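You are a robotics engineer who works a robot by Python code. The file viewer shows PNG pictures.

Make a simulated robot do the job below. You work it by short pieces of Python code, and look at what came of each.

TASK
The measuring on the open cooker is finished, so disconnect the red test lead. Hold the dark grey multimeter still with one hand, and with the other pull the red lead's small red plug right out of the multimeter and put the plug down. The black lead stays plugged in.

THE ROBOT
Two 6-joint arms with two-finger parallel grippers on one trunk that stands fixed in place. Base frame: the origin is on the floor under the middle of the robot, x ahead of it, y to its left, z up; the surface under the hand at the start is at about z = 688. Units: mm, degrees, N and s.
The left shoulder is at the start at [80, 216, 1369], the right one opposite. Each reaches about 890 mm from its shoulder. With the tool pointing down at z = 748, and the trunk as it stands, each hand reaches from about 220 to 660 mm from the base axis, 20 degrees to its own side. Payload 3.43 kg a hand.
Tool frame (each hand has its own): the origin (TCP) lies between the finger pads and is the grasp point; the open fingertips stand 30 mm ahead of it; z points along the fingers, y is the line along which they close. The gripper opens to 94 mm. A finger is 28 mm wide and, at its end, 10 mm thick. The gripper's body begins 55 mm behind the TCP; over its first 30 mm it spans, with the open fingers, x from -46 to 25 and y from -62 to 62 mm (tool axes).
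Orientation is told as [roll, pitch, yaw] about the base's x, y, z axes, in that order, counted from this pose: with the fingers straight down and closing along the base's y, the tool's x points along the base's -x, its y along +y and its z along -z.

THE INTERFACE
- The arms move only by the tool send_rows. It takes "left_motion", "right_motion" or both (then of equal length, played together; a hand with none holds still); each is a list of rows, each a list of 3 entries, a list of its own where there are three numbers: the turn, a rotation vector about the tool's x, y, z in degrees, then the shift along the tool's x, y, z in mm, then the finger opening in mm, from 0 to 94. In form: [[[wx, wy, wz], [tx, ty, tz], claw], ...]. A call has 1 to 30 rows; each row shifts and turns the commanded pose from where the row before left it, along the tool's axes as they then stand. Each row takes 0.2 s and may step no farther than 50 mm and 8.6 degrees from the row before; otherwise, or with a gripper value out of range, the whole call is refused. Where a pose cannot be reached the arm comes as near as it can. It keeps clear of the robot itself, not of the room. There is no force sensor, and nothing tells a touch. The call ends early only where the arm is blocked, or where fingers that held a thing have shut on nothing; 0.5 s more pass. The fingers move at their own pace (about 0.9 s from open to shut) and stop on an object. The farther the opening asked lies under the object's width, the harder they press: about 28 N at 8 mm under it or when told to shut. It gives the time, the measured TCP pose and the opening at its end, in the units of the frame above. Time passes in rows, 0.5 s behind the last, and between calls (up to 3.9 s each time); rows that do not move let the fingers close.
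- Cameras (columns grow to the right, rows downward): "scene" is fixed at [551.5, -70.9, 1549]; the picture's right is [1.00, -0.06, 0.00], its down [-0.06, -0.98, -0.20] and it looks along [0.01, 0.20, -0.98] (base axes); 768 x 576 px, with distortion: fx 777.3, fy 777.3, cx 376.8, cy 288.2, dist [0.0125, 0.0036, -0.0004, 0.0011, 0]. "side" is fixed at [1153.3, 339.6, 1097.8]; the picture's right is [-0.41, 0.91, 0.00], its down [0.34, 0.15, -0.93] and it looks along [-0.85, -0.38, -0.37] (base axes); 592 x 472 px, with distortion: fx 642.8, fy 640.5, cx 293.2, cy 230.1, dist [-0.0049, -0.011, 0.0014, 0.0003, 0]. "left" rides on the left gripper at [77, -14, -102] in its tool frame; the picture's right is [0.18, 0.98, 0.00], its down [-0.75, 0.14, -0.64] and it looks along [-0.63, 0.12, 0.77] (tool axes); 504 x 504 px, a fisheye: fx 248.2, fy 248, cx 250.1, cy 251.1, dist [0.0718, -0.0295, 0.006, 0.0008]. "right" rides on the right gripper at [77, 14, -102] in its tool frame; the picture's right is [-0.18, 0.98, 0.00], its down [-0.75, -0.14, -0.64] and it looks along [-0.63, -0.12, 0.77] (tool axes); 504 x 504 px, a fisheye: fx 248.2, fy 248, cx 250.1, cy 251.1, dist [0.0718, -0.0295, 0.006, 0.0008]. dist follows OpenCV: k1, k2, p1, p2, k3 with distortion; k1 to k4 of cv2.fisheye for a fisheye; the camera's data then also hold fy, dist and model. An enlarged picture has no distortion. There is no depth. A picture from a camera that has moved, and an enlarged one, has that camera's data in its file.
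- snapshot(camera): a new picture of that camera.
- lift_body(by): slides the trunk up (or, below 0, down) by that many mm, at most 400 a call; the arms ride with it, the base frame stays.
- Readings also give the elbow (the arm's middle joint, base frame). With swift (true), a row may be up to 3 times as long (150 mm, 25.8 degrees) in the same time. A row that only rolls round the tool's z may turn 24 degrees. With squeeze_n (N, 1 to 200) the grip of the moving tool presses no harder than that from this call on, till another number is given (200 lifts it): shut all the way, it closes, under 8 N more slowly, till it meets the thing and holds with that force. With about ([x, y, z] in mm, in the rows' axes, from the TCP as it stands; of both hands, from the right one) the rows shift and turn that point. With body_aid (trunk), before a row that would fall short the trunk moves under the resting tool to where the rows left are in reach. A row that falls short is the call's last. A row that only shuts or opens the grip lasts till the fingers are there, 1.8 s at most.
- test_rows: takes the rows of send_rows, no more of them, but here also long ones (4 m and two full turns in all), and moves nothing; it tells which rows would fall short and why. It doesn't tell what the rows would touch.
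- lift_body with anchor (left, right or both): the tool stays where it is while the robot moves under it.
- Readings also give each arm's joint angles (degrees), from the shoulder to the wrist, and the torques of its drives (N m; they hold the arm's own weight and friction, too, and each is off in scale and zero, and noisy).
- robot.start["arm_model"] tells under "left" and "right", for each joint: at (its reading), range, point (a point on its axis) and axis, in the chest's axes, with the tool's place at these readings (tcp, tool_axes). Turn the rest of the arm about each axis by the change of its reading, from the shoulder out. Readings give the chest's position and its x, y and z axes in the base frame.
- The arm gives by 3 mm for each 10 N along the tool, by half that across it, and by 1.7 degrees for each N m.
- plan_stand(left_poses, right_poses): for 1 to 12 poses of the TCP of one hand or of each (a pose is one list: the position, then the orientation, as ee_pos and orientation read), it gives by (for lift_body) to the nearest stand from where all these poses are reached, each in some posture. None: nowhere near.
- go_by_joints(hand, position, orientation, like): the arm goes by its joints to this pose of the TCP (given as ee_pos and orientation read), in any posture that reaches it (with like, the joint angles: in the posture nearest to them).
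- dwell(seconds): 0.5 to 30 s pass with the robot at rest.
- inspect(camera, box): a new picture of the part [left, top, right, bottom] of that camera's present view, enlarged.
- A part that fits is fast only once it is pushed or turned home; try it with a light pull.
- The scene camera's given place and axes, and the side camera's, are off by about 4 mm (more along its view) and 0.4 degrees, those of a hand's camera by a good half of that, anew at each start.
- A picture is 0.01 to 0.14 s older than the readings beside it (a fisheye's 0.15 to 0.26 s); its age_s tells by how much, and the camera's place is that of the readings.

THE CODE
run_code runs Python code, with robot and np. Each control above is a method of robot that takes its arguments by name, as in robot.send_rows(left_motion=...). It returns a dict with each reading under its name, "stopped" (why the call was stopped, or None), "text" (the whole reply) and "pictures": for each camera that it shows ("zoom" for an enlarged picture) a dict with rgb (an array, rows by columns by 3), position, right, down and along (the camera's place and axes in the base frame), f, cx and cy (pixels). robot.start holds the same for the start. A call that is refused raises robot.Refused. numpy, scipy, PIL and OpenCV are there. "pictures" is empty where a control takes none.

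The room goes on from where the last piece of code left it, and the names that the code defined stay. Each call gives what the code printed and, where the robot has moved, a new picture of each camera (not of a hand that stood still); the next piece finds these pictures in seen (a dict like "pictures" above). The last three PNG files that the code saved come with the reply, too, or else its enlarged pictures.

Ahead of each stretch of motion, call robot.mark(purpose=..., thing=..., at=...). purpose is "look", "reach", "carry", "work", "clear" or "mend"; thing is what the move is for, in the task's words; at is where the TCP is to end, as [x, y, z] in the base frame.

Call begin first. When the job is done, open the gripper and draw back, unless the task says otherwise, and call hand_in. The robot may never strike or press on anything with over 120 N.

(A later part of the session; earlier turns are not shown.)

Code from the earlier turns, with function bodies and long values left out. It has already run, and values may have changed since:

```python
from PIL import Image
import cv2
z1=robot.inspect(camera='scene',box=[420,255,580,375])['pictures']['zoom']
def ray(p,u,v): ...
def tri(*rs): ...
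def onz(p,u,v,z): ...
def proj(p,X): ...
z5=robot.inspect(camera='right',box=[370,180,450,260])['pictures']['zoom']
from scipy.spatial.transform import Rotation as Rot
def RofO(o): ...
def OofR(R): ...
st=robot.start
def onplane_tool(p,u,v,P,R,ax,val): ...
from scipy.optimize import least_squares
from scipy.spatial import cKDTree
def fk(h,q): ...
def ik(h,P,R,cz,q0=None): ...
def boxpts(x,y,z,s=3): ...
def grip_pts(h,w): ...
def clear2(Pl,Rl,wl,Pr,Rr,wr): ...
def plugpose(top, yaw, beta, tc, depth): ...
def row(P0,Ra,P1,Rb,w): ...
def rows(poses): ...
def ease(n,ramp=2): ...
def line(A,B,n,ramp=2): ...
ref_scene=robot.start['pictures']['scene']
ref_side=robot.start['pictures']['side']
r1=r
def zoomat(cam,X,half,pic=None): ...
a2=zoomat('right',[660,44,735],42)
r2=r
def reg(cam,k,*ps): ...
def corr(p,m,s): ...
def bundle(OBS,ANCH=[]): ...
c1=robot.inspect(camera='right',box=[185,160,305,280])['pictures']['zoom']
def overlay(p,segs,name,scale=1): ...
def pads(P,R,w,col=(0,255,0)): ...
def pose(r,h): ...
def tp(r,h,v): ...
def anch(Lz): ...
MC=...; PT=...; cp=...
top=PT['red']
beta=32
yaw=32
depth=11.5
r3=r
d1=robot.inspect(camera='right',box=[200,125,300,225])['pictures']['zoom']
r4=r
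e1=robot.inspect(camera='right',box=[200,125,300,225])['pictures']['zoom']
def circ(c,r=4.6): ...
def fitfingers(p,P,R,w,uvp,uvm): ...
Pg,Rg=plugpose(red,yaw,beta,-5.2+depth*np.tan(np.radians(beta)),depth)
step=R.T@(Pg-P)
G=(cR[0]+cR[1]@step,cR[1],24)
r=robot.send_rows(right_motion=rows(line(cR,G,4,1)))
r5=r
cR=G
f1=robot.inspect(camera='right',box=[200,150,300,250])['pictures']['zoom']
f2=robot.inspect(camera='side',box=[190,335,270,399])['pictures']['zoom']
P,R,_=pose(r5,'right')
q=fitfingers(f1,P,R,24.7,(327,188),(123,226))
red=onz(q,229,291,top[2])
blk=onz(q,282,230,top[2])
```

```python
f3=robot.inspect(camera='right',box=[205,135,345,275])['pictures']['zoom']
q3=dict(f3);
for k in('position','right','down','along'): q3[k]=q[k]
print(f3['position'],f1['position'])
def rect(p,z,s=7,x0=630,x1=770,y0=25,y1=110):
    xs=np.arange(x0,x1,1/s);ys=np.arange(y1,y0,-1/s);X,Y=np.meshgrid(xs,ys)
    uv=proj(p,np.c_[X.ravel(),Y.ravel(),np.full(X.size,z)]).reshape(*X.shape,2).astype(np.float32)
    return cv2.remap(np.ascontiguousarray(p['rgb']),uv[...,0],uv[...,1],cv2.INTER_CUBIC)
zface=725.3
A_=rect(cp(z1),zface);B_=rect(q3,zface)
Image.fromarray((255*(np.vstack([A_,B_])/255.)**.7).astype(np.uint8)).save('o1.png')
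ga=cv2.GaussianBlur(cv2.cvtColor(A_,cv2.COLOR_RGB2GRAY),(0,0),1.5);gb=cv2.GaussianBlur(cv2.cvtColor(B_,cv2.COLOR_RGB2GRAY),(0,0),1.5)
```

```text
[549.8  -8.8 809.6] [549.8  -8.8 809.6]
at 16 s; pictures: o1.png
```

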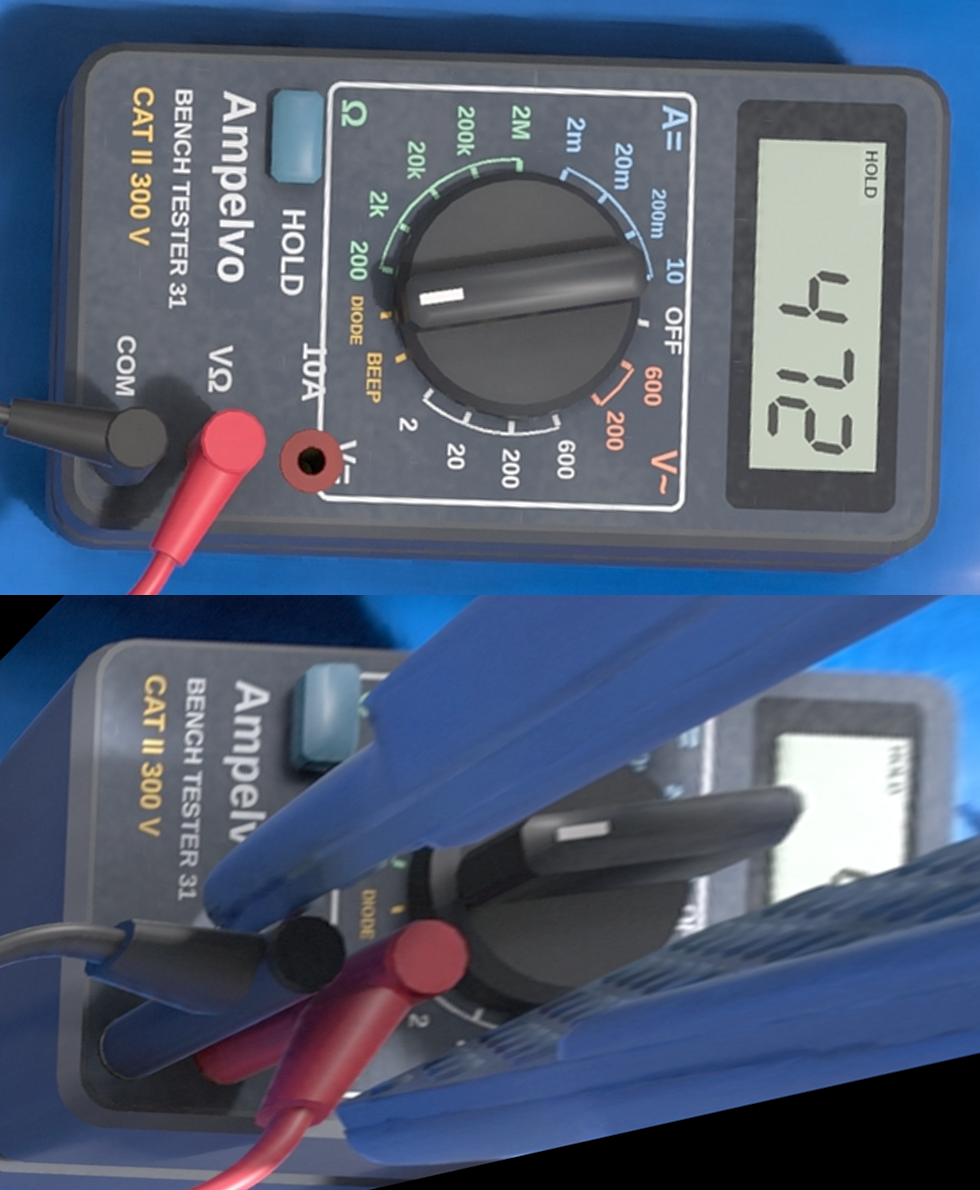

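```python
A=(cR[0]+cR[1]@np.array([-.9,-.3,.8]),cR[1],19);B=(A[0],A[1],0)
robot.mark(purpose='reach',thing='red plug',at=[659.5,43.4,763.7])
r=robot.send_rows(right_motion=rows([cR,A,B]));print(r['text']);r6=r;cR=B
h1=robot.inspect(camera='right',box=[200,150,300,250])['pictures']['zoom']
overlay(h1,[],'o1.png',1.5)
```

```text
time_s: 16.8
left_ee_pos: [729.9, 66.4, 739.3]
left_orientation: [-0.1, 0.1, 177.6]
left_opening: 69.3
left_joint angles: [-13.0, 66.4, 0.0, 28.3, -0.2, -94.7, -169.3]
left_joint torques: [0.69, 21.49, -0.19, 5.91, -0.14, 0.11, -0.02]
left_elbow: [417.2, 139.9, 952.8]
right_ee_pos: [658.5, 41.4, 763.7]
right_orientation: [-0.1, -32.2, 32.2]
right_opening: 8.9
right_joint angles: [-22.3, 35.6, 0.0, 88.0, 5.3, -91.7, -8.4]
right_joint torques: [1.0, 20.58, 0.46, 6.03, 0.07, 0.36, 0.12]
right_elbow: [301.8, -124.1, 795.2]
right joints allow a turn about the tool's z of: [90.0, -160.0]
trunk travel left (down, up): [-397.0, 443.0]
chest position: [-0.9, 0.9, 1066.2]
chest axes: [[1.0, 0.0, 0.0002], [0.0, 1.0, 0.0001], [-0.0002, -0.0001, 1.0]]
at 17 s; pictures: scene, right, side, o1.png
```

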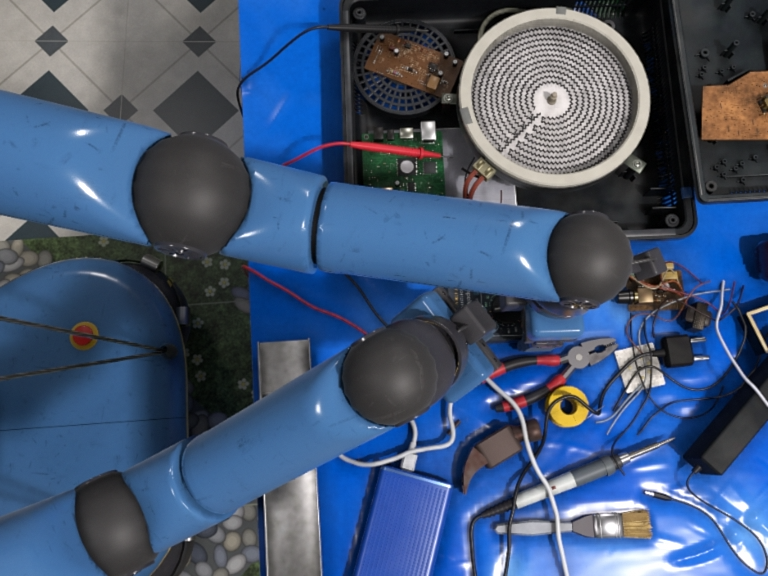

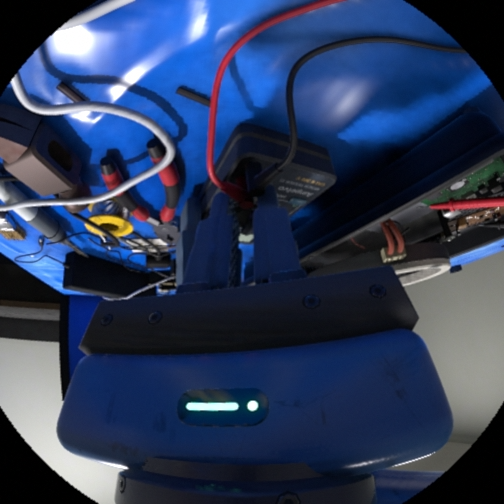

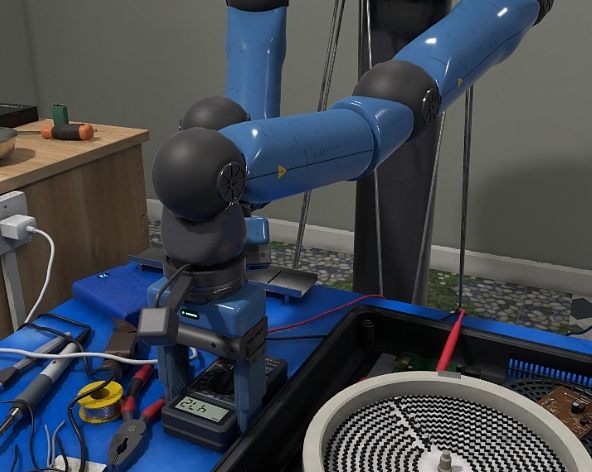

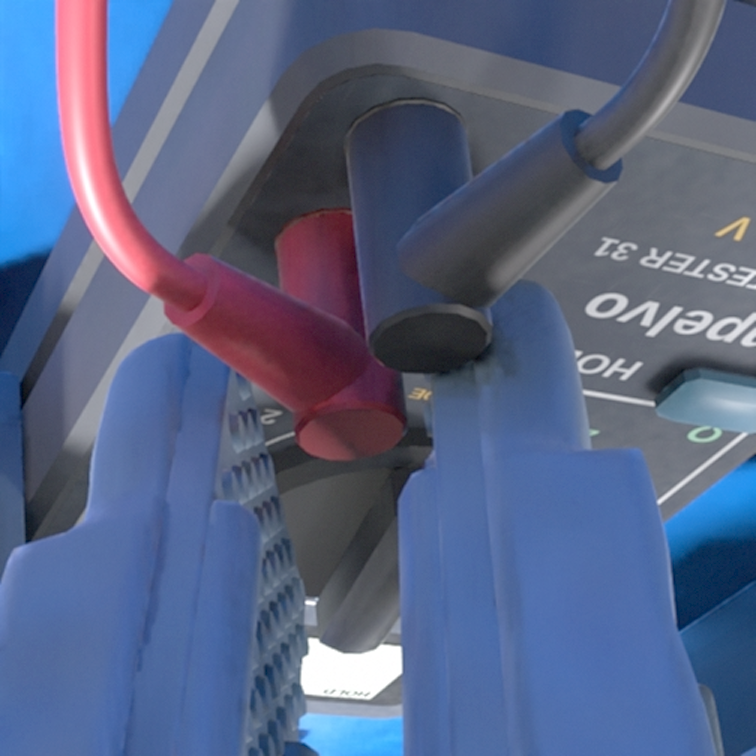

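```python
r=robot.inspect(camera='right',box=[200,150,300,250]);h1=r['pictures']['zoom'];print(r['text'],h1['age_s'])
overlay(h1,[],'o1.png',1.5)
```

```text
4.75 times; it has an f, cx and cy of its own 0.252
at 17 s; pictures: o1.png
```

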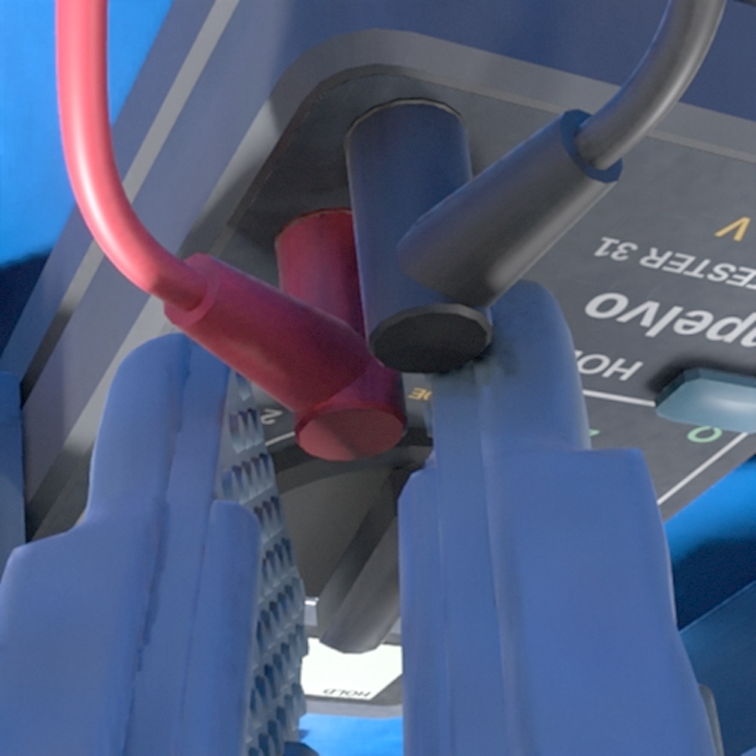

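```python
r=robot.dwell(seconds=0.5);print(r['text']);r6=r
h1=robot.inspect(camera='right',box=[200,150,300,250])['pictures']['zoom']
overlay(h1,[],'o1.png',1.5)
```

```text
time_s: 17.3
left_ee_pos: [729.9, 66.4, 739.3]
left_orientation: [-0.1, 0.1, 177.6]
left_opening: 69.3
left_joint angles: [-13.0, 66.4, 0.0, 28.2, -0.2, -94.6, -169.3]
left_joint torques: [0.44, 21.55, -0.36, 5.34, -0.07, 0.0, -0.13]
left_elbow: [417.2, 139.9, 952.8]
right_ee_pos: [658.5, 41.4, 763.7]
right_orientation: [0.0, -32.2, 32.4]
right_opening: 8.9
right_joint angles: [-22.3, 35.6, 0.0, 87.9, 5.4, -91.7, -8.4]
right_joint torques: [0.46, 19.98, 0.21, 6.23, -0.06, 0.45, 0.14]
right_elbow: [301.8, -124.1, 795.2]
trunk travel left (down, up): [-397.0, 443.0]
chest position: [-0.9, 1.0, 1066.2]
chest axes: [[1.0, 0.0, 0.0002], [0.0, 1.0, 0.0], [-0.0002, 0.0, 1.0]]
at 17 s; pictures: scene, side, o1.png
```

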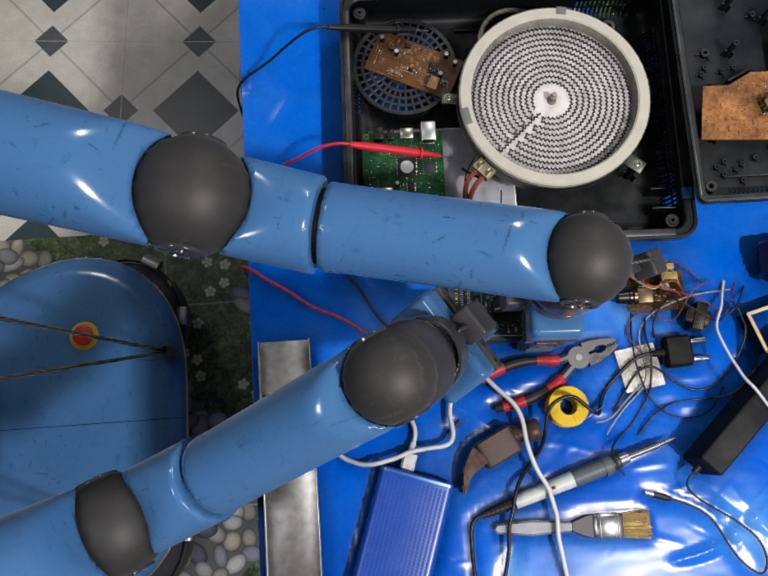

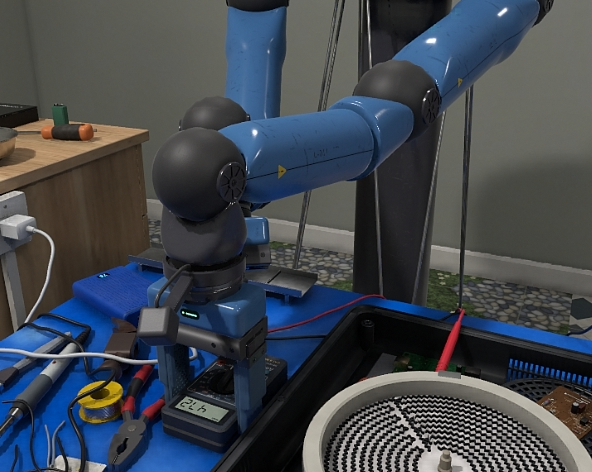

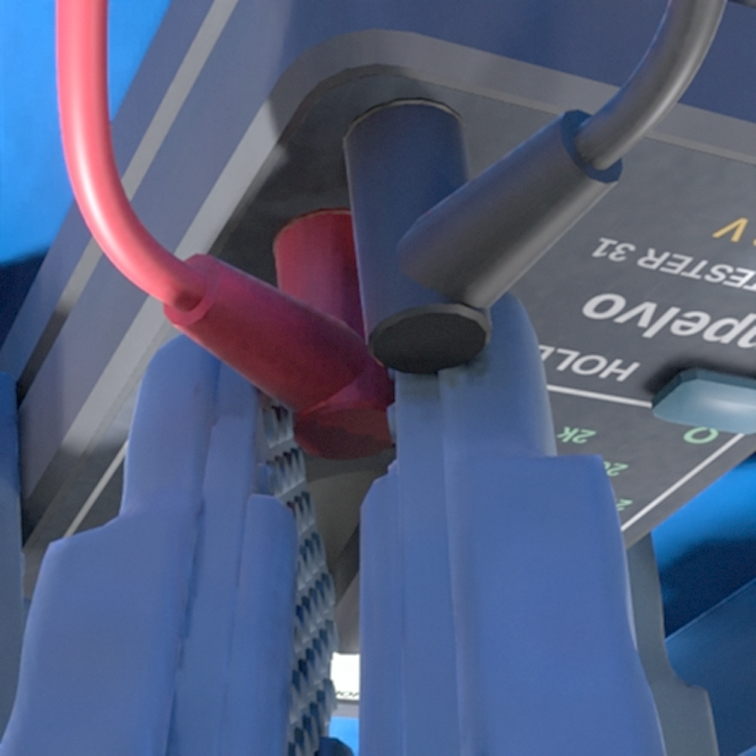

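```python
U=(cR[0]+[0,0,26],cR[1],0)
robot.mark(purpose='work',thing='red plug',at=[658.5,41.4,789.7])
r=robot.send_rows(right_motion=rows(line(cR,U,9,2)));print(r['text']);r7=r;cR=U
h2=robot.inspect(camera='right',box=[190,110,310,230])['pictures']['zoom']
overlay(h2,[],'o1.png',1.5)
```

```text
time_s: 20.2
left_ee_pos: [730.1, 66.2, 739.3]
left_orientation: [-0.2, 0.1, 177.8]
left_opening: 69.3
left_joint angles: [-13.0, 66.3, 0.0, 28.6, -0.2, -94.8, -169.2]
left_joint torques: [0.37, 22.5, -0.23, 6.39, 0.09, 0.07, -0.18]
left_elbow: [418.7, 139.6, 955.1]
right_ee_pos: [658.9, 43.0, 789.7]
right_orientation: [-0.1, -32.3, 32.3]
right_opening: 0.3
right_joint angles: [-22.4, 37.7, 0.0, 89.4, 5.1, -95.3, -7.9]
right_joint torques: [0.35, 20.56, 0.1, 5.85, 0.16, 0.39, 0.08]
right_elbow: [310.9, -120.0, 805.8]
right joints allow a turn about the tool's z of: [70.0, -160.0]
trunk travel left (down, up): [-397.0, 443.0]
chest position: [-0.6, 1.0, 1066.1]
chest axes: [[1.0, 0.0, -0.0002], [0.0, 1.0, 0.0], [0.0002, 0.0, 1.0]]
stopped in row 9 (right hand): the held thing left the tool; the commanded pose is now the measured one
at 20 s; pictures: scene, right, side, o1.png
```

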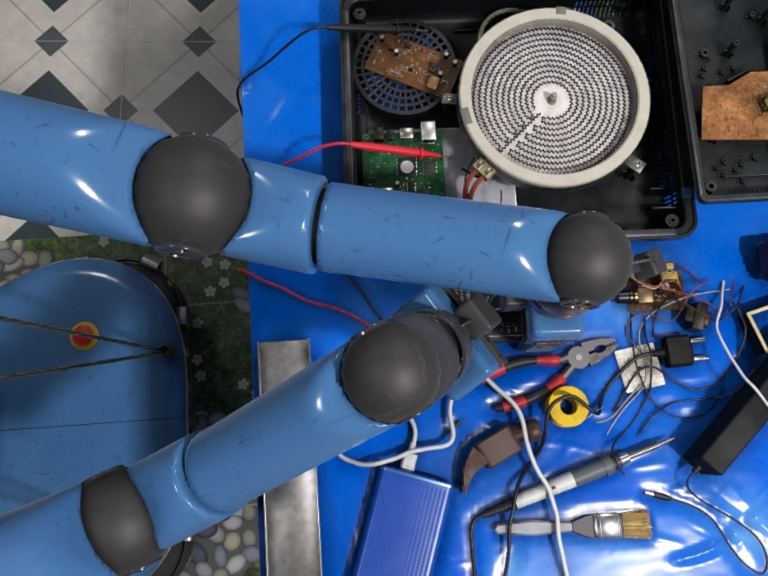

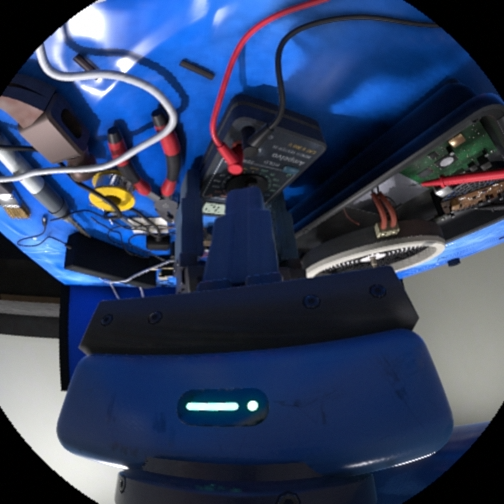

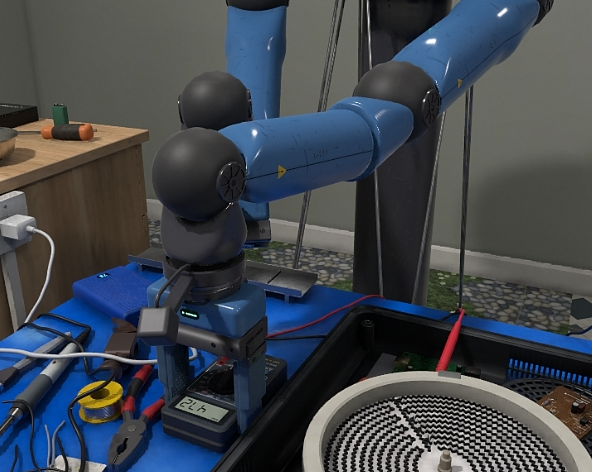

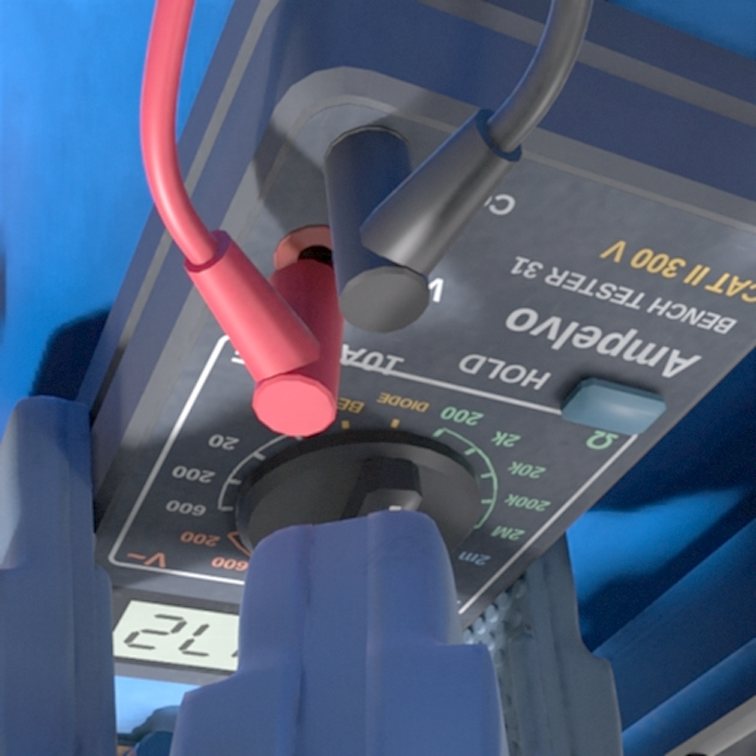

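```python
r=robot.dwell(seconds=0.5);r7=r;print(r['text'])
h2=robot.inspect(camera='right',box=[200,110,285,195])['pictures']['zoom']
h3=robot.inspect(camera='side',box=[190,335,270,399])['pictures']['zoom'];reg('side',0,h3)
h4=robot.inspect(camera='left',box=[225,235,310,320])['pictures']['zoom']
overlay(h2,[],'o1.png',1.5);overlay(h3,[],'o2.png',1.);overlay(h4,[],'o3.png',1.)
```

```text
time_s: 20.7
left_ee_pos: [730.1, 66.2, 739.3]
left_orientation: [-0.2, 0.1, 177.8]
left_opening: 69.3
left_joint angles: [-13.0, 66.3, 0.0, 28.6, -0.2, -94.8, -169.2]
left_joint torques: [0.2, 22.77, -0.37, 5.91, -0.04, 0.02, -0.16]
left_elbow: [418.7, 139.6, 955.1]
right_ee_pos: [659.0, 43.0, 789.7]
right_orientation: [-0.1, -32.3, 32.3]
right_opening: 0.3
right_joint angles: [-22.4, 37.7, 0.0, 89.4, 5.1, -95.2, -7.9]
right_joint torques: [0.06, 20.6, 0.35, 5.92, 0.19, 0.37, 0.02]
right_elbow: [310.9, -120.0, 805.8]
trunk travel left (down, up): [-397.0, 443.0]
chest position: [-0.6, 1.0, 1066.2]
chest axes: [[1.0, 0.0, -0.0002], [0.0, 1.0, 0.0], [0.0002, 0.0, 1.0]]
at 21 s; pictures: scene, side, o1.png, o2.png, o3.png
```

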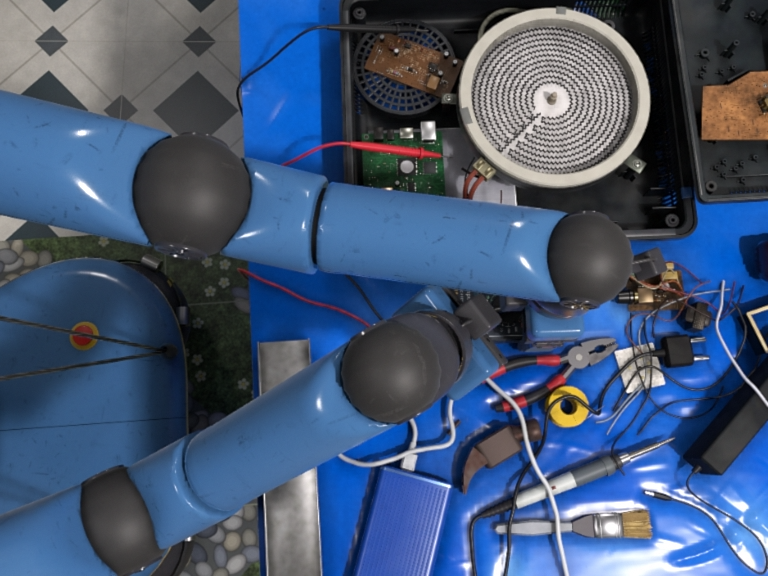

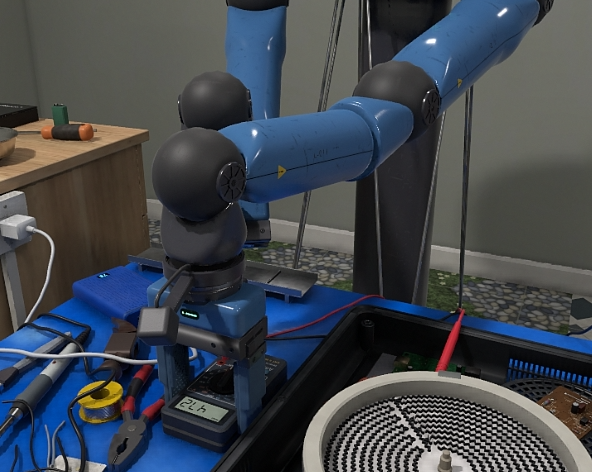

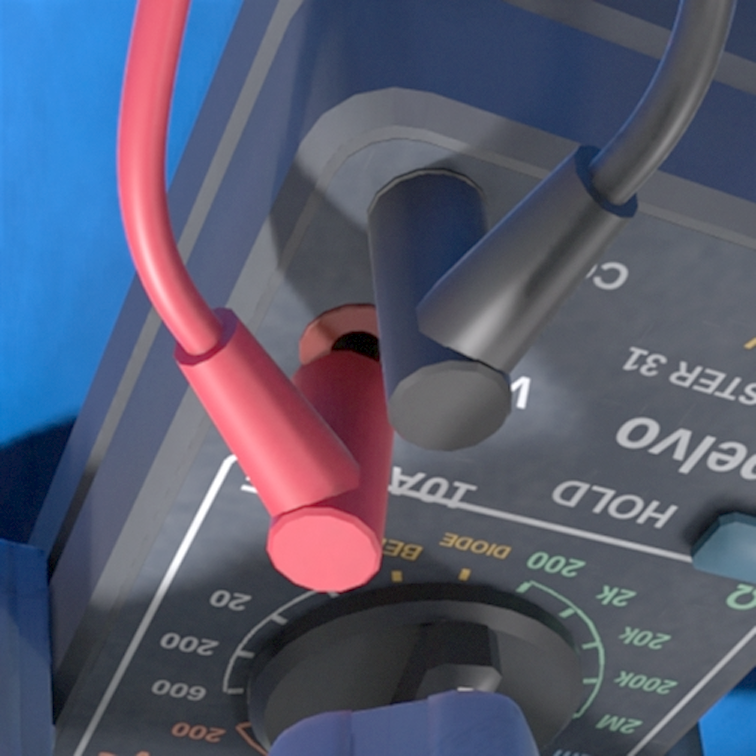

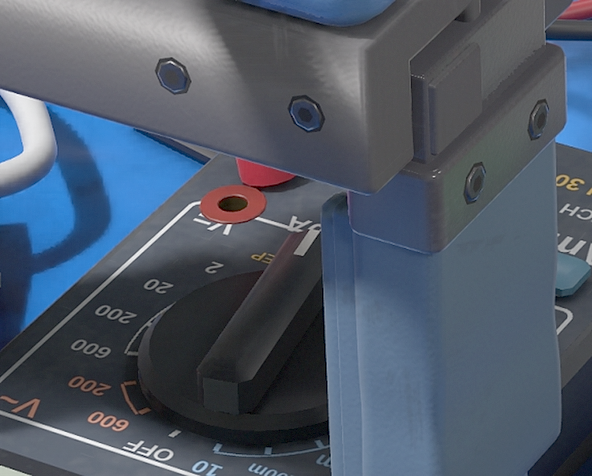

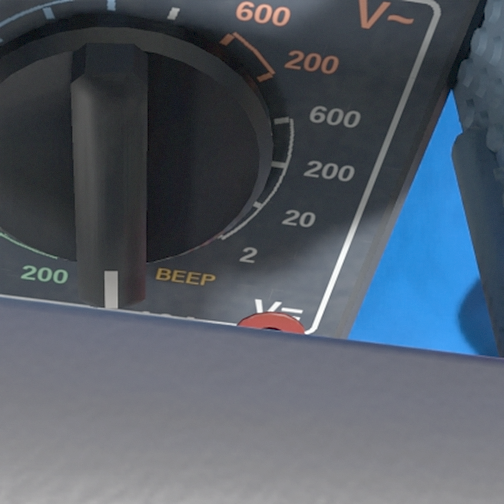

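```python
P,R,_=pose(r7,'right')
q=corr(h2,MC['right'],np.zeros(6))
X=tp(r7,'right',[14,0,30])
s_=least_squares(lambda x:proj(corr(q,np.r_[x,0,0,0,0],np.zeros(6)),X)[0]-np.array([390,704])/1.5,[0,0]);print(s_.x)
q=corr(q,np.r_[s_.x,0,0,0,0],np.zeros(6))
f=lambda u,v,z:onz(q,u/1.5,v/1.5,z)
print('black top',f(450,405,742.5),'black base',f(428,212,725.6))
print('socket',f(355,347,725.6))
print('red base',f(343,392,725.8),'red top',f(324,549,742.6),f(324,549,744.6))
print('sleeve end',f(207,338,739.3))
for (u,v) in [(268,549),(382,549),(324,507),(324,592)]: print(f(u,v,742.6))
for (u,v) in [(388,405),(512,405),(450,361),(450,450)]: print(f(u,v,742.5))
qs=cp(h3)
print('side: base front',onz(qs,264,187,725.6),'before',onz(cp(f2),276,172,725.6),'10A',onz(qs,233,204,725.6))
rb=f(343,392,725.8);rt=f(324,549,742.6)
overlay(q,[(circ(rb),(0,255,255)),(circ(rt),(0,255,255)),(circ(f(450,405,742.5)),(0,255,255)),(circ(f(355,347,725.6)),(0,255,0))],'o1.png',1.5)
overlay(qs,[(circ(rb),(0,255,255)),(circ(rt),(0,255,255))],'o2.png',1.3)
h5=robot.inspect(camera='right',box=[110,0,440,330])['pictures']['zoom'];overlay(h5,[],'o3.png',1.5)
```

```text
[-0.1 -1.4]
black top [646.6  44.8 742.5] black base [646.   44.6 725.6]
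socket [660.1  44.2 725.6]
red base [664.8  44.9 725.8] red top [663.9  41.5 742.6] [661.5  40.5 744.6]
sleeve end [648.8  27.8 739.3]
[665.1  37.3 742.6]
[662.7  45.9 742.6]
[659.2  39.8 742.6]
[669.   43.3 742.6]
[647.9  40.6 742.5]
[645.3  49.1 742.5]
[642.7  43.1 742.5]
[650.8  46.7 742.5]
side: base front [670.1  45.5 725.6] before [666.2  45.2 725.6] 10A [675.5  43.7 725.6]
at 21 s; pictures: o1.png, o2.png, o3.png
```

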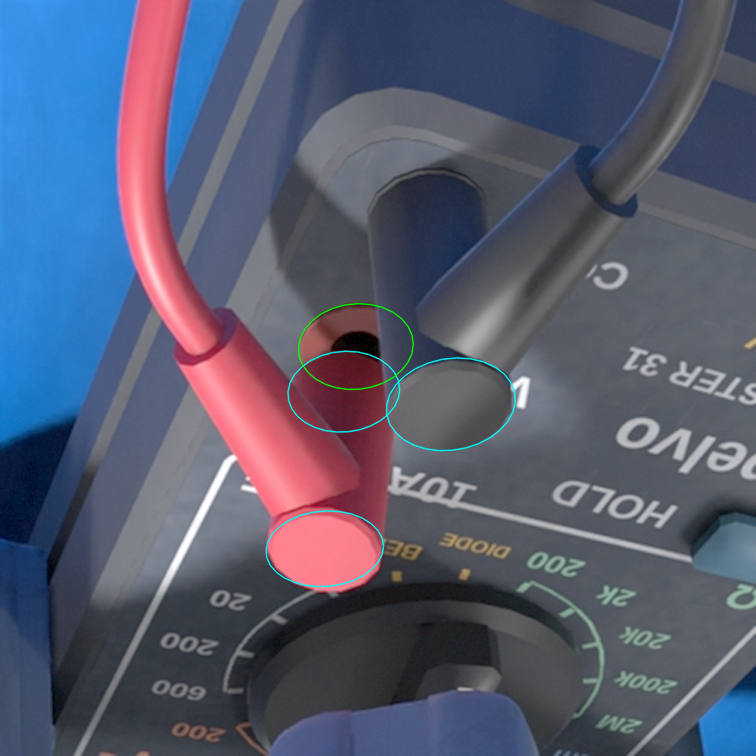

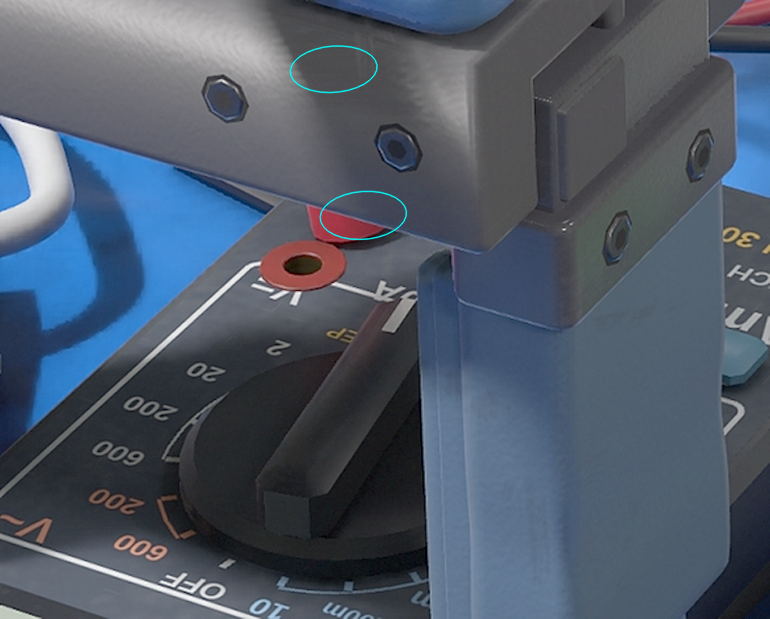

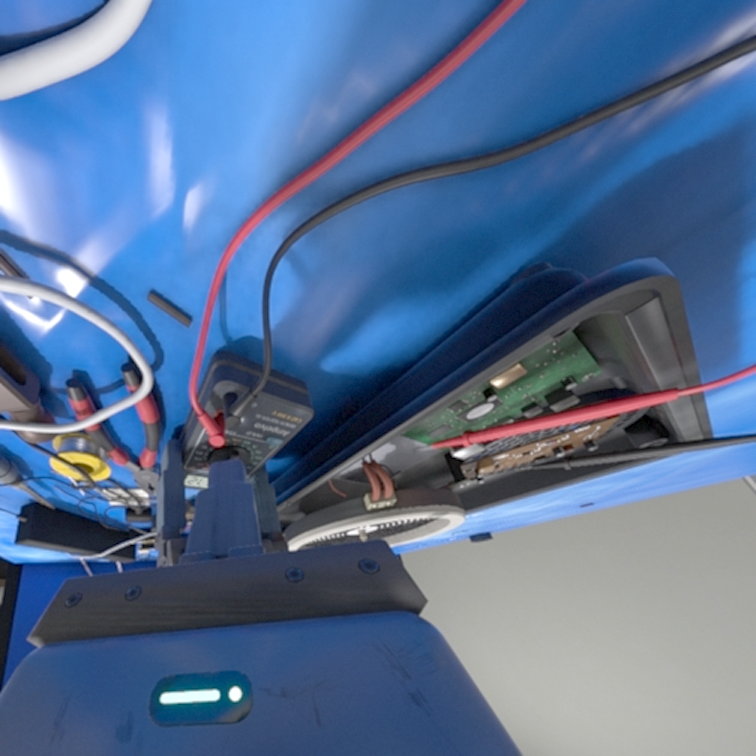

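```python
bt=f(450,405,742.5)
cR=(P,R,0)
yaw2=33;t=np.array([np.cos(np.radians(yaw2)),np.sin(np.radians(yaw2)),0]);cc=np.array([-t[1],t[0],0])
Pg2,Rg2=plugpose(rt+1.3*cc,yaw2,31,-6.0+12.8*np.tan(np.radians(31)),12.8)
print(Pg2,'black rim',((circ(bt)-Pg2)@Rg2)[:,0].min(),'red top',Rg2.T@(rt-Pg2),'base',Rg2.T@(rb-Pg2),clear2(*pose(r7,'left'),Pg2,Rg2,22))
O=(P,R,22);G=(Pg2,Rg2,22)
mv=rows([cR]+line(O,G,5,1))
print(robot.test_rows(right_motion=mv)['text'])
robot.mark(purpose='mend',thing='red plug',at=Pg2.tolist())
r=robot.send_rows(right_motion=mv);print(r['text']);r8=r;cR=G
i1=robot.inspect(camera='right',box=[200,150,300,250])['pictures']['zoom']
overlay(i1,[],'o1.png',1.5)
```

```text
[661.7  41.6 762.7] black rim 15.894122556431123 red top [ 8.9 -1.3 18.2] base [15.3  1.  33.9] [(14.5, 'box', 'box'), (18.9, 'finger', 'tip')]
every row is in reach
time_s: 22.8
left_ee_pos: [730.1, 66.2, 739.3]
left_orientation: [-0.2, 0.1, 177.8]
left_opening: 69.3
left_joint angles: [-13.0, 66.3, 0.0, 28.5, -0.2, -94.8, -169.2]
left_joint torques: [0.53, 22.78, -0.54, 6.52, 0.13, -0.12, -0.18]
left_elbow: [418.7, 139.6, 955.1]
right_ee_pos: [662.3, 43.6, 763.5]
right_orientation: [0.1, -31.1, 33.1]
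right_opening: 21.8
right_joint angles: [-22.0, 36.7, 0.0, 86.3, 5.8, -92.5, -9.3]
right_joint torques: [0.12, 19.66, 0.47, 5.92, 0.19, 0.39, 0.06]
right_elbow: [308.1, -123.1, 795.3]
right joints allow a turn about the tool's z of: [90.0, -160.0]
trunk travel left (down, up): [-397.0, 443.0]
chest position: [-0.6, 1.0, 1066.2]
chest axes: [[1.0, 0.0, -0.0002], [0.0, 1.0, 0.0], [0.0002, 0.0, 1.0]]
at 23 s; pictures: scene, right, side, o1.png
```

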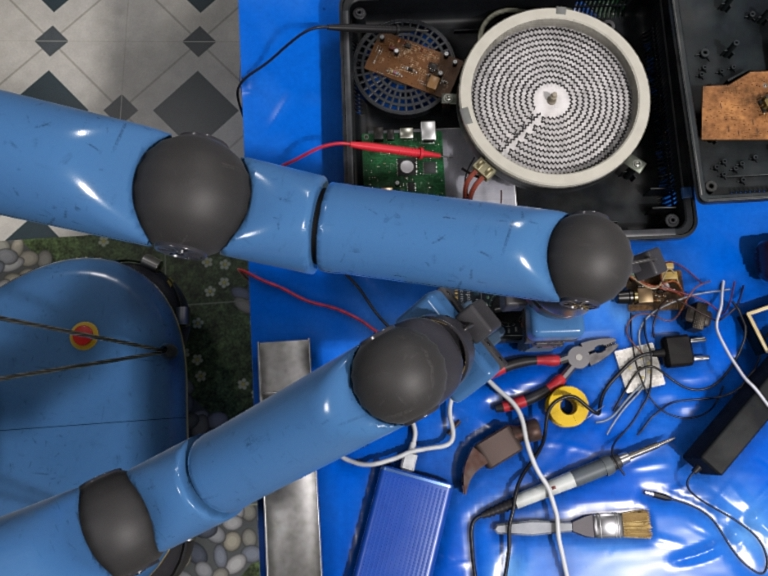

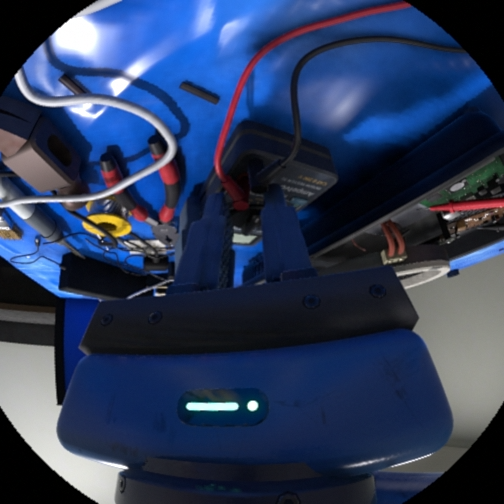

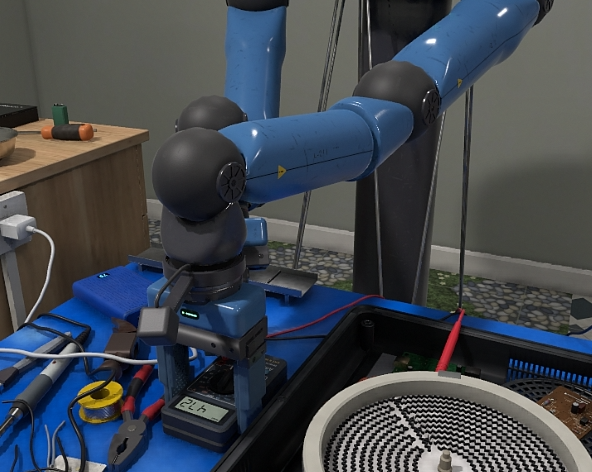

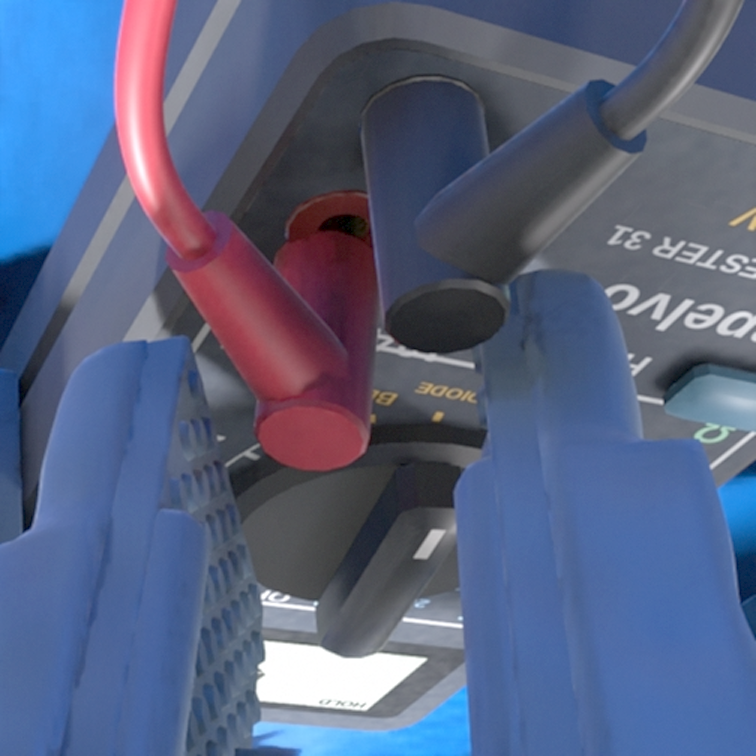

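```python
P,R,_=pose(r8,'right')
q8=fitfingers(i1,P,R,23,(320,189.5),(129,224.5))
g=lambda u,v,z:onz(q8,u/1.5,v/1.5,z)
for z in (741.6,742.6,743.6):
    rt8=g(311,437,z);bt8=g(447,315,z)
    print(z,rt8,bt8,'red top in tool',R.T@(rt8-P),'black rim',((circ(bt8)-P)@R)[:,0].min(),'mark-black',np.linalg.norm(g(430,544,z-6.6)-bt8))
print(np.linalg.norm(PT['mark']-PT['black']))
print('tri',tri(ray(q8,311/1.5,437/1.5),ray(q,324/1.5,549/1.5)),tri(ray(q8,447/1.5,315/1.5),ray(q,450/1.5,405/1.5)),tri(ray(q8,200/1.5,242/1.5),ray(q,207/1.5,338/1.5)))
i2=robot.inspect(camera='side',box=[190,335,270,399])['pictures']['zoom'];reg('side',0,i2)
overlay(cp(i2),pads(P,R,23),'o2.png',1.3)
```

```text
741.6 [667.1  43.1 741.6] [648.8  46.3 741.6] red top in tool [ 8.1 -3.  20.7] black rim 15.803223998660737 mark-black 49.96148582685018
742.6 [665.5  42.4 742.6] [647.5  45.5 742.6] red top in tool [ 9.1 -2.8 18.9] black rim 16.586445327455376 mark-black 49.462001999273404
743.6 [663.9  41.7 743.6] [646.2  44.8 743.6] red top in tool [10.  -2.5 17.2] black rim 17.369666656250015 mark-black 48.96261250157754
49.0627586376994
tri (array([658.6,  39.3, 747. ]), [0.012538661360762211, 0.01253866136080367]) (array([642.9,  42.8, 746.1]), [0.004845902437448951, 0.004845902437415788]) (array([649.1,  27.9, 739. ]), [0.04547520419901878, 0.045475204198992925])
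at 23 s; pictures: o2.png
```

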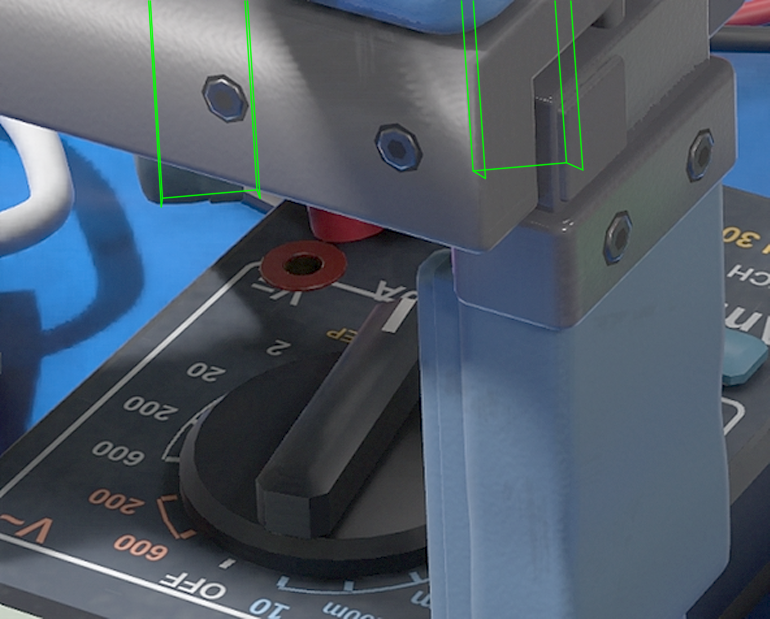

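```python
A=(cR[0]+cR[1]@np.array([2.0,-1.2,-.4]),cR[1],22);B=(A[0],A[1],0)
robot.mark(purpose='mend',thing='red plug',at=A[0].tolist())
r=robot.send_rows(right_motion=rows([cR,A,B,B,B]),squeeze_n=14);print(r['text']);r9=r;cR=B
j1=robot.inspect(camera='right',box=[200,150,300,250])['pictures']['zoom']
overlay(j1,[],'o1.png',1.5)
```

```text
time_s: 24.5
left_ee_pos: [730.0, 66.2, 739.3]
left_orientation: [-0.2, 0.1, 177.9]
left_opening: 69.3
left_joint angles: [-13.0, 66.3, 0.0, 28.5, -0.2, -94.8, -169.1]
left_joint torques: [0.23, 23.01, -0.49, 6.46, -0.05, 0.01, -0.23]
left_elbow: [418.7, 139.6, 955.1]
right_ee_pos: [661.5, 39.8, 763.1]
right_orientation: [0.2, -30.9, 33.1]
right_opening: 8.3
right_joint angles: [-21.8, 36.5, 0.0, 86.6, 6.0, -92.5, -9.5]
right_joint torques: [0.23, 20.0, 0.5, 5.74, 0.18, 0.3, 0.09]
right_elbow: [306.8, -123.1, 799.8]
right joints allow a turn about the tool's z of: [90.0, -160.0]
trunk travel left (down, up): [-397.0, 443.0]
chest position: [-0.6, 1.0, 1066.2]
chest axes: [[1.0, 0.0, -0.0001], [0.0, 1.0, 0.0], [0.0001, 0.0, 1.0]]
at 25 s; pictures: scene, right, side, o1.png
```

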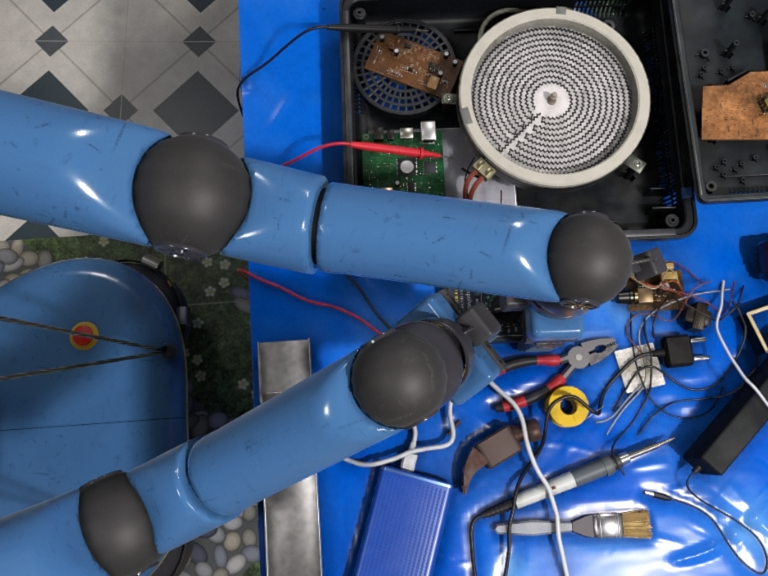

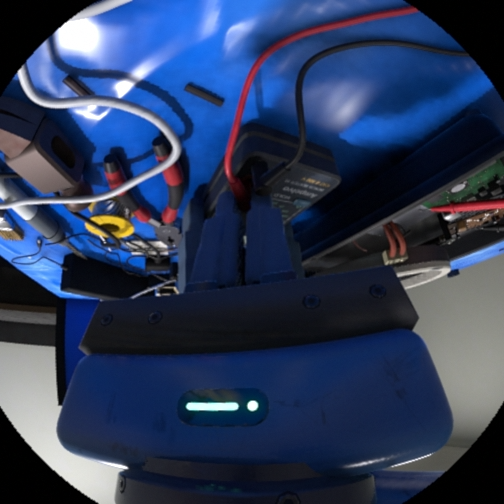

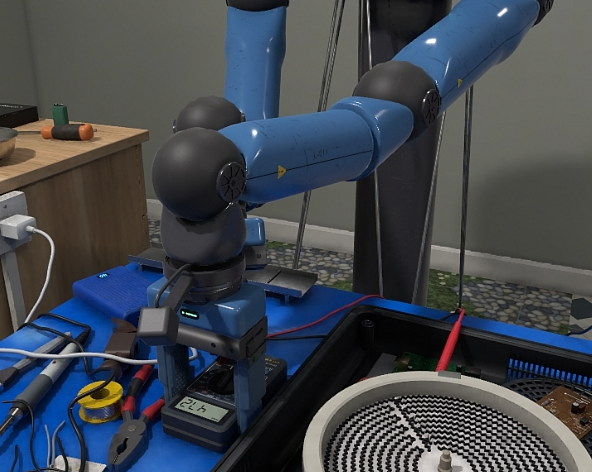

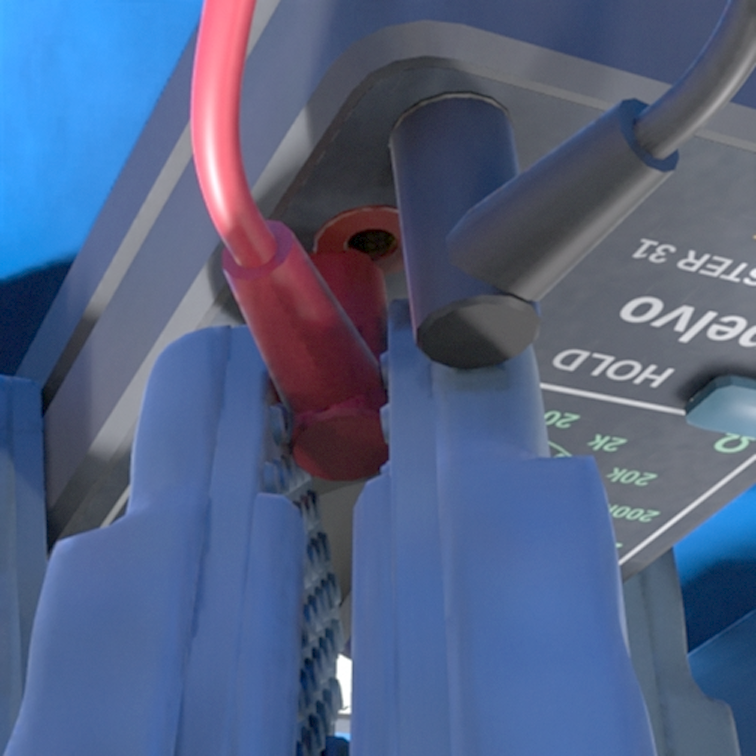

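```python
reg('scene',0,ref_scene);reg('side',0,ref_side)
pl=r1['pictures'].get('left') if r1['pictures'] else None
print(r1['pictures'].keys())
def grid(im,x0,y1,s):
    im=im.copy()
    for x in range(400,800,20):
        cv2.line(im,(int((x-x0)*s),0),(int((x-x0)*s),8),(255,255,0),1);cv2.putText(im,str(x),(int((x-x0)*s)-12,20),0,.35,(255,255,0))
        for y in range(-200,200,20): cv2.circle(im,(int((x-x0)*s),int((y1-y)*s)),1,(255,255,0),-1)
    for y in range(-200,200,20): cv2.putText(im,str(y),(2,int((y1-y)*s)+4),0,.35,(255,255,0))
    return im
kw=dict(s=3,x0=480,x1=720,y0=-100,y1=110)
A_=grid(rect(cp(ref_scene),699,**kw),480,110,3)
pr=robot.snapshot(camera='right')['pictures']['right']
B_=grid(rect(corr(pr,MC['right'],np.zeros(6)),699,**kw),480,110,3)
C_=grid(rect(cp(ref_side),699,**kw),480,110,3)
Image.fromarray(A_).save('o1.png');Image.fromarray(B_).save('o2.png');Image.fromarray(C_).save('o3.png')
```

```text
dict_keys([])
at 25 s; pictures: o1.png, o2.png, o3.png
```

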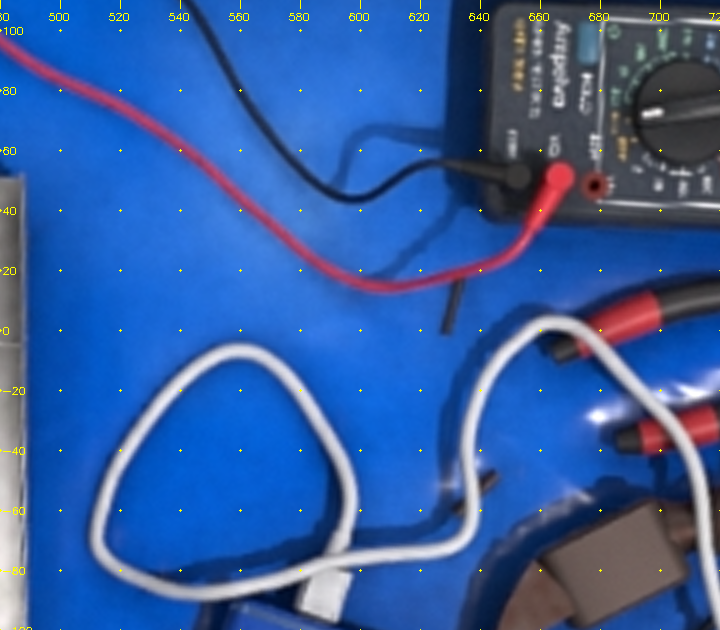

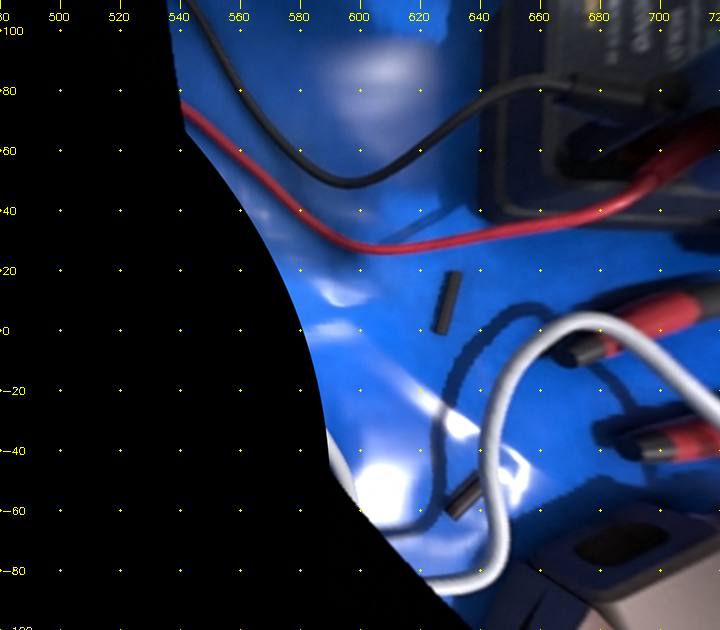

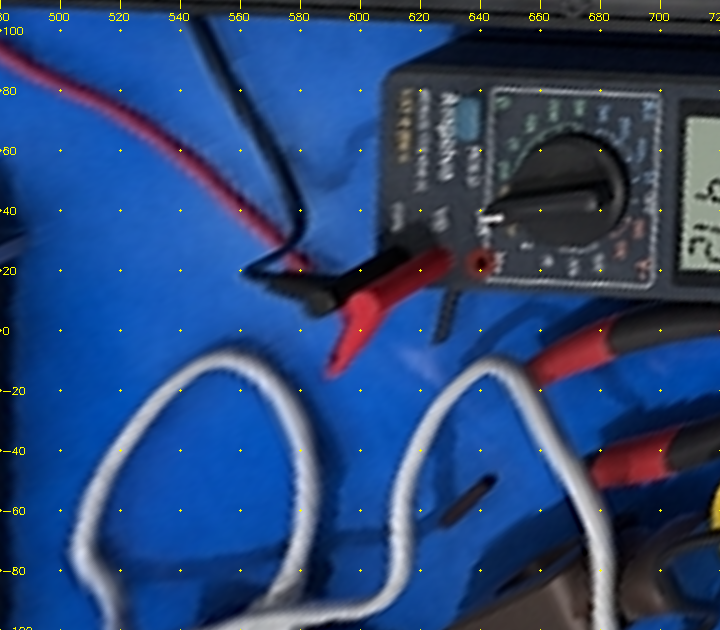

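```python
P,R,_=pose(r9,'right')
P0=(P+cR[0])/2;Ra=cR[1]
base_t=np.array([13.5,0,33.]);B0=P0+Ra@base_t;print('plug base',B0)
Rb=RofO([0,-31,10]);B1=np.array([602,9,B0[2]-28+20])
ctrl=np.array([B0,B0+[3,-4,36],B1+[3,0,42],B1])
n=13;ss=ease(n,2);rv=Rot.from_matrix(Ra.T@Rb).as_rotvec()
path=[]
for s in ss:
    Bp=(1-s)**3*ctrl[0]+3*s*(1-s)**2*ctrl[1]+3*s*s*(1-s)*ctrl[2]+s**3*ctrl[3]
    k=np.clip((s-.15)/.85,0,1);k=3*k*k-2*k**3
    Rk=Ra@Rot.from_rotvec(rv*k).as_matrix();path.append((Bp-Rk@base_t,Rk,0))
blackpts=np.vstack([circ(np.array([646.4,44.9,743.3]))]+[np.linspace([646,45,743],[628,48,742],10),np.linspace([628,48,742],[612,48,730],10),np.linspace([612,48,730],[597,43,705],10)])
T=cKDTree(blackpts);gp=grip_pts('right',9);fp=np.vstack([gp['tip'],gp['finger']])
for p in path: print(p[0]+p[1]@base_t,round(T.query(fp@p[1].T+p[0])[0].min(),1),clear2(*pose(r9,'left'),p[0],p[1],9)[0])
tt=robot.test_rows(right_motion=rows(path+[(path[-1][0]-[0,0,20],Rb,0)]))['text'];print(tt)
```

```text
plug base [665.7  42.7 727.3]
[665.7  42.7 727.3] 0.7 (16.0, 'box', 'box')
[665.8  42.2 730.5] 1.9 (16.1, 'box', 'box')
[664.9  41.  736.2] 3.5 (18.3, 'box', 'box')
[661.5  38.3 743.2] 3.3 (22.1, 'box', 'finger')
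[655.8  34.8 748.3] 7.3 (25.3, 'box', 'finger')
[648.6  30.8 751.4] 10.7 (31.6, 'box', 'tip')
[640.4  26.5 752.7] 15.3 (38.6, 'box', 'tip')
[631.7  22.2 752. ] 18.4 (47.0, 'box', 'tip')
[623.2  18.1 749.4] 20.7 (55.9, 'box', 'tip')
[615.4  14.5 744.8] 21.8 (64.9, 'box', 'tip')
[608.9  11.6 738.3] 21.6 (73.8, 'box', 'tip')
[604.2   9.7 729.8] 21.0 (81.9, 'box', 'finger')
[602.4   9.1 723. ] 20.9 (84.3, 'box', 'box')
[602.    9.  719.3] 20.9 (84.7, 'box', 'box')
every row is in reach
at 25 s; pictures: scene, side
```

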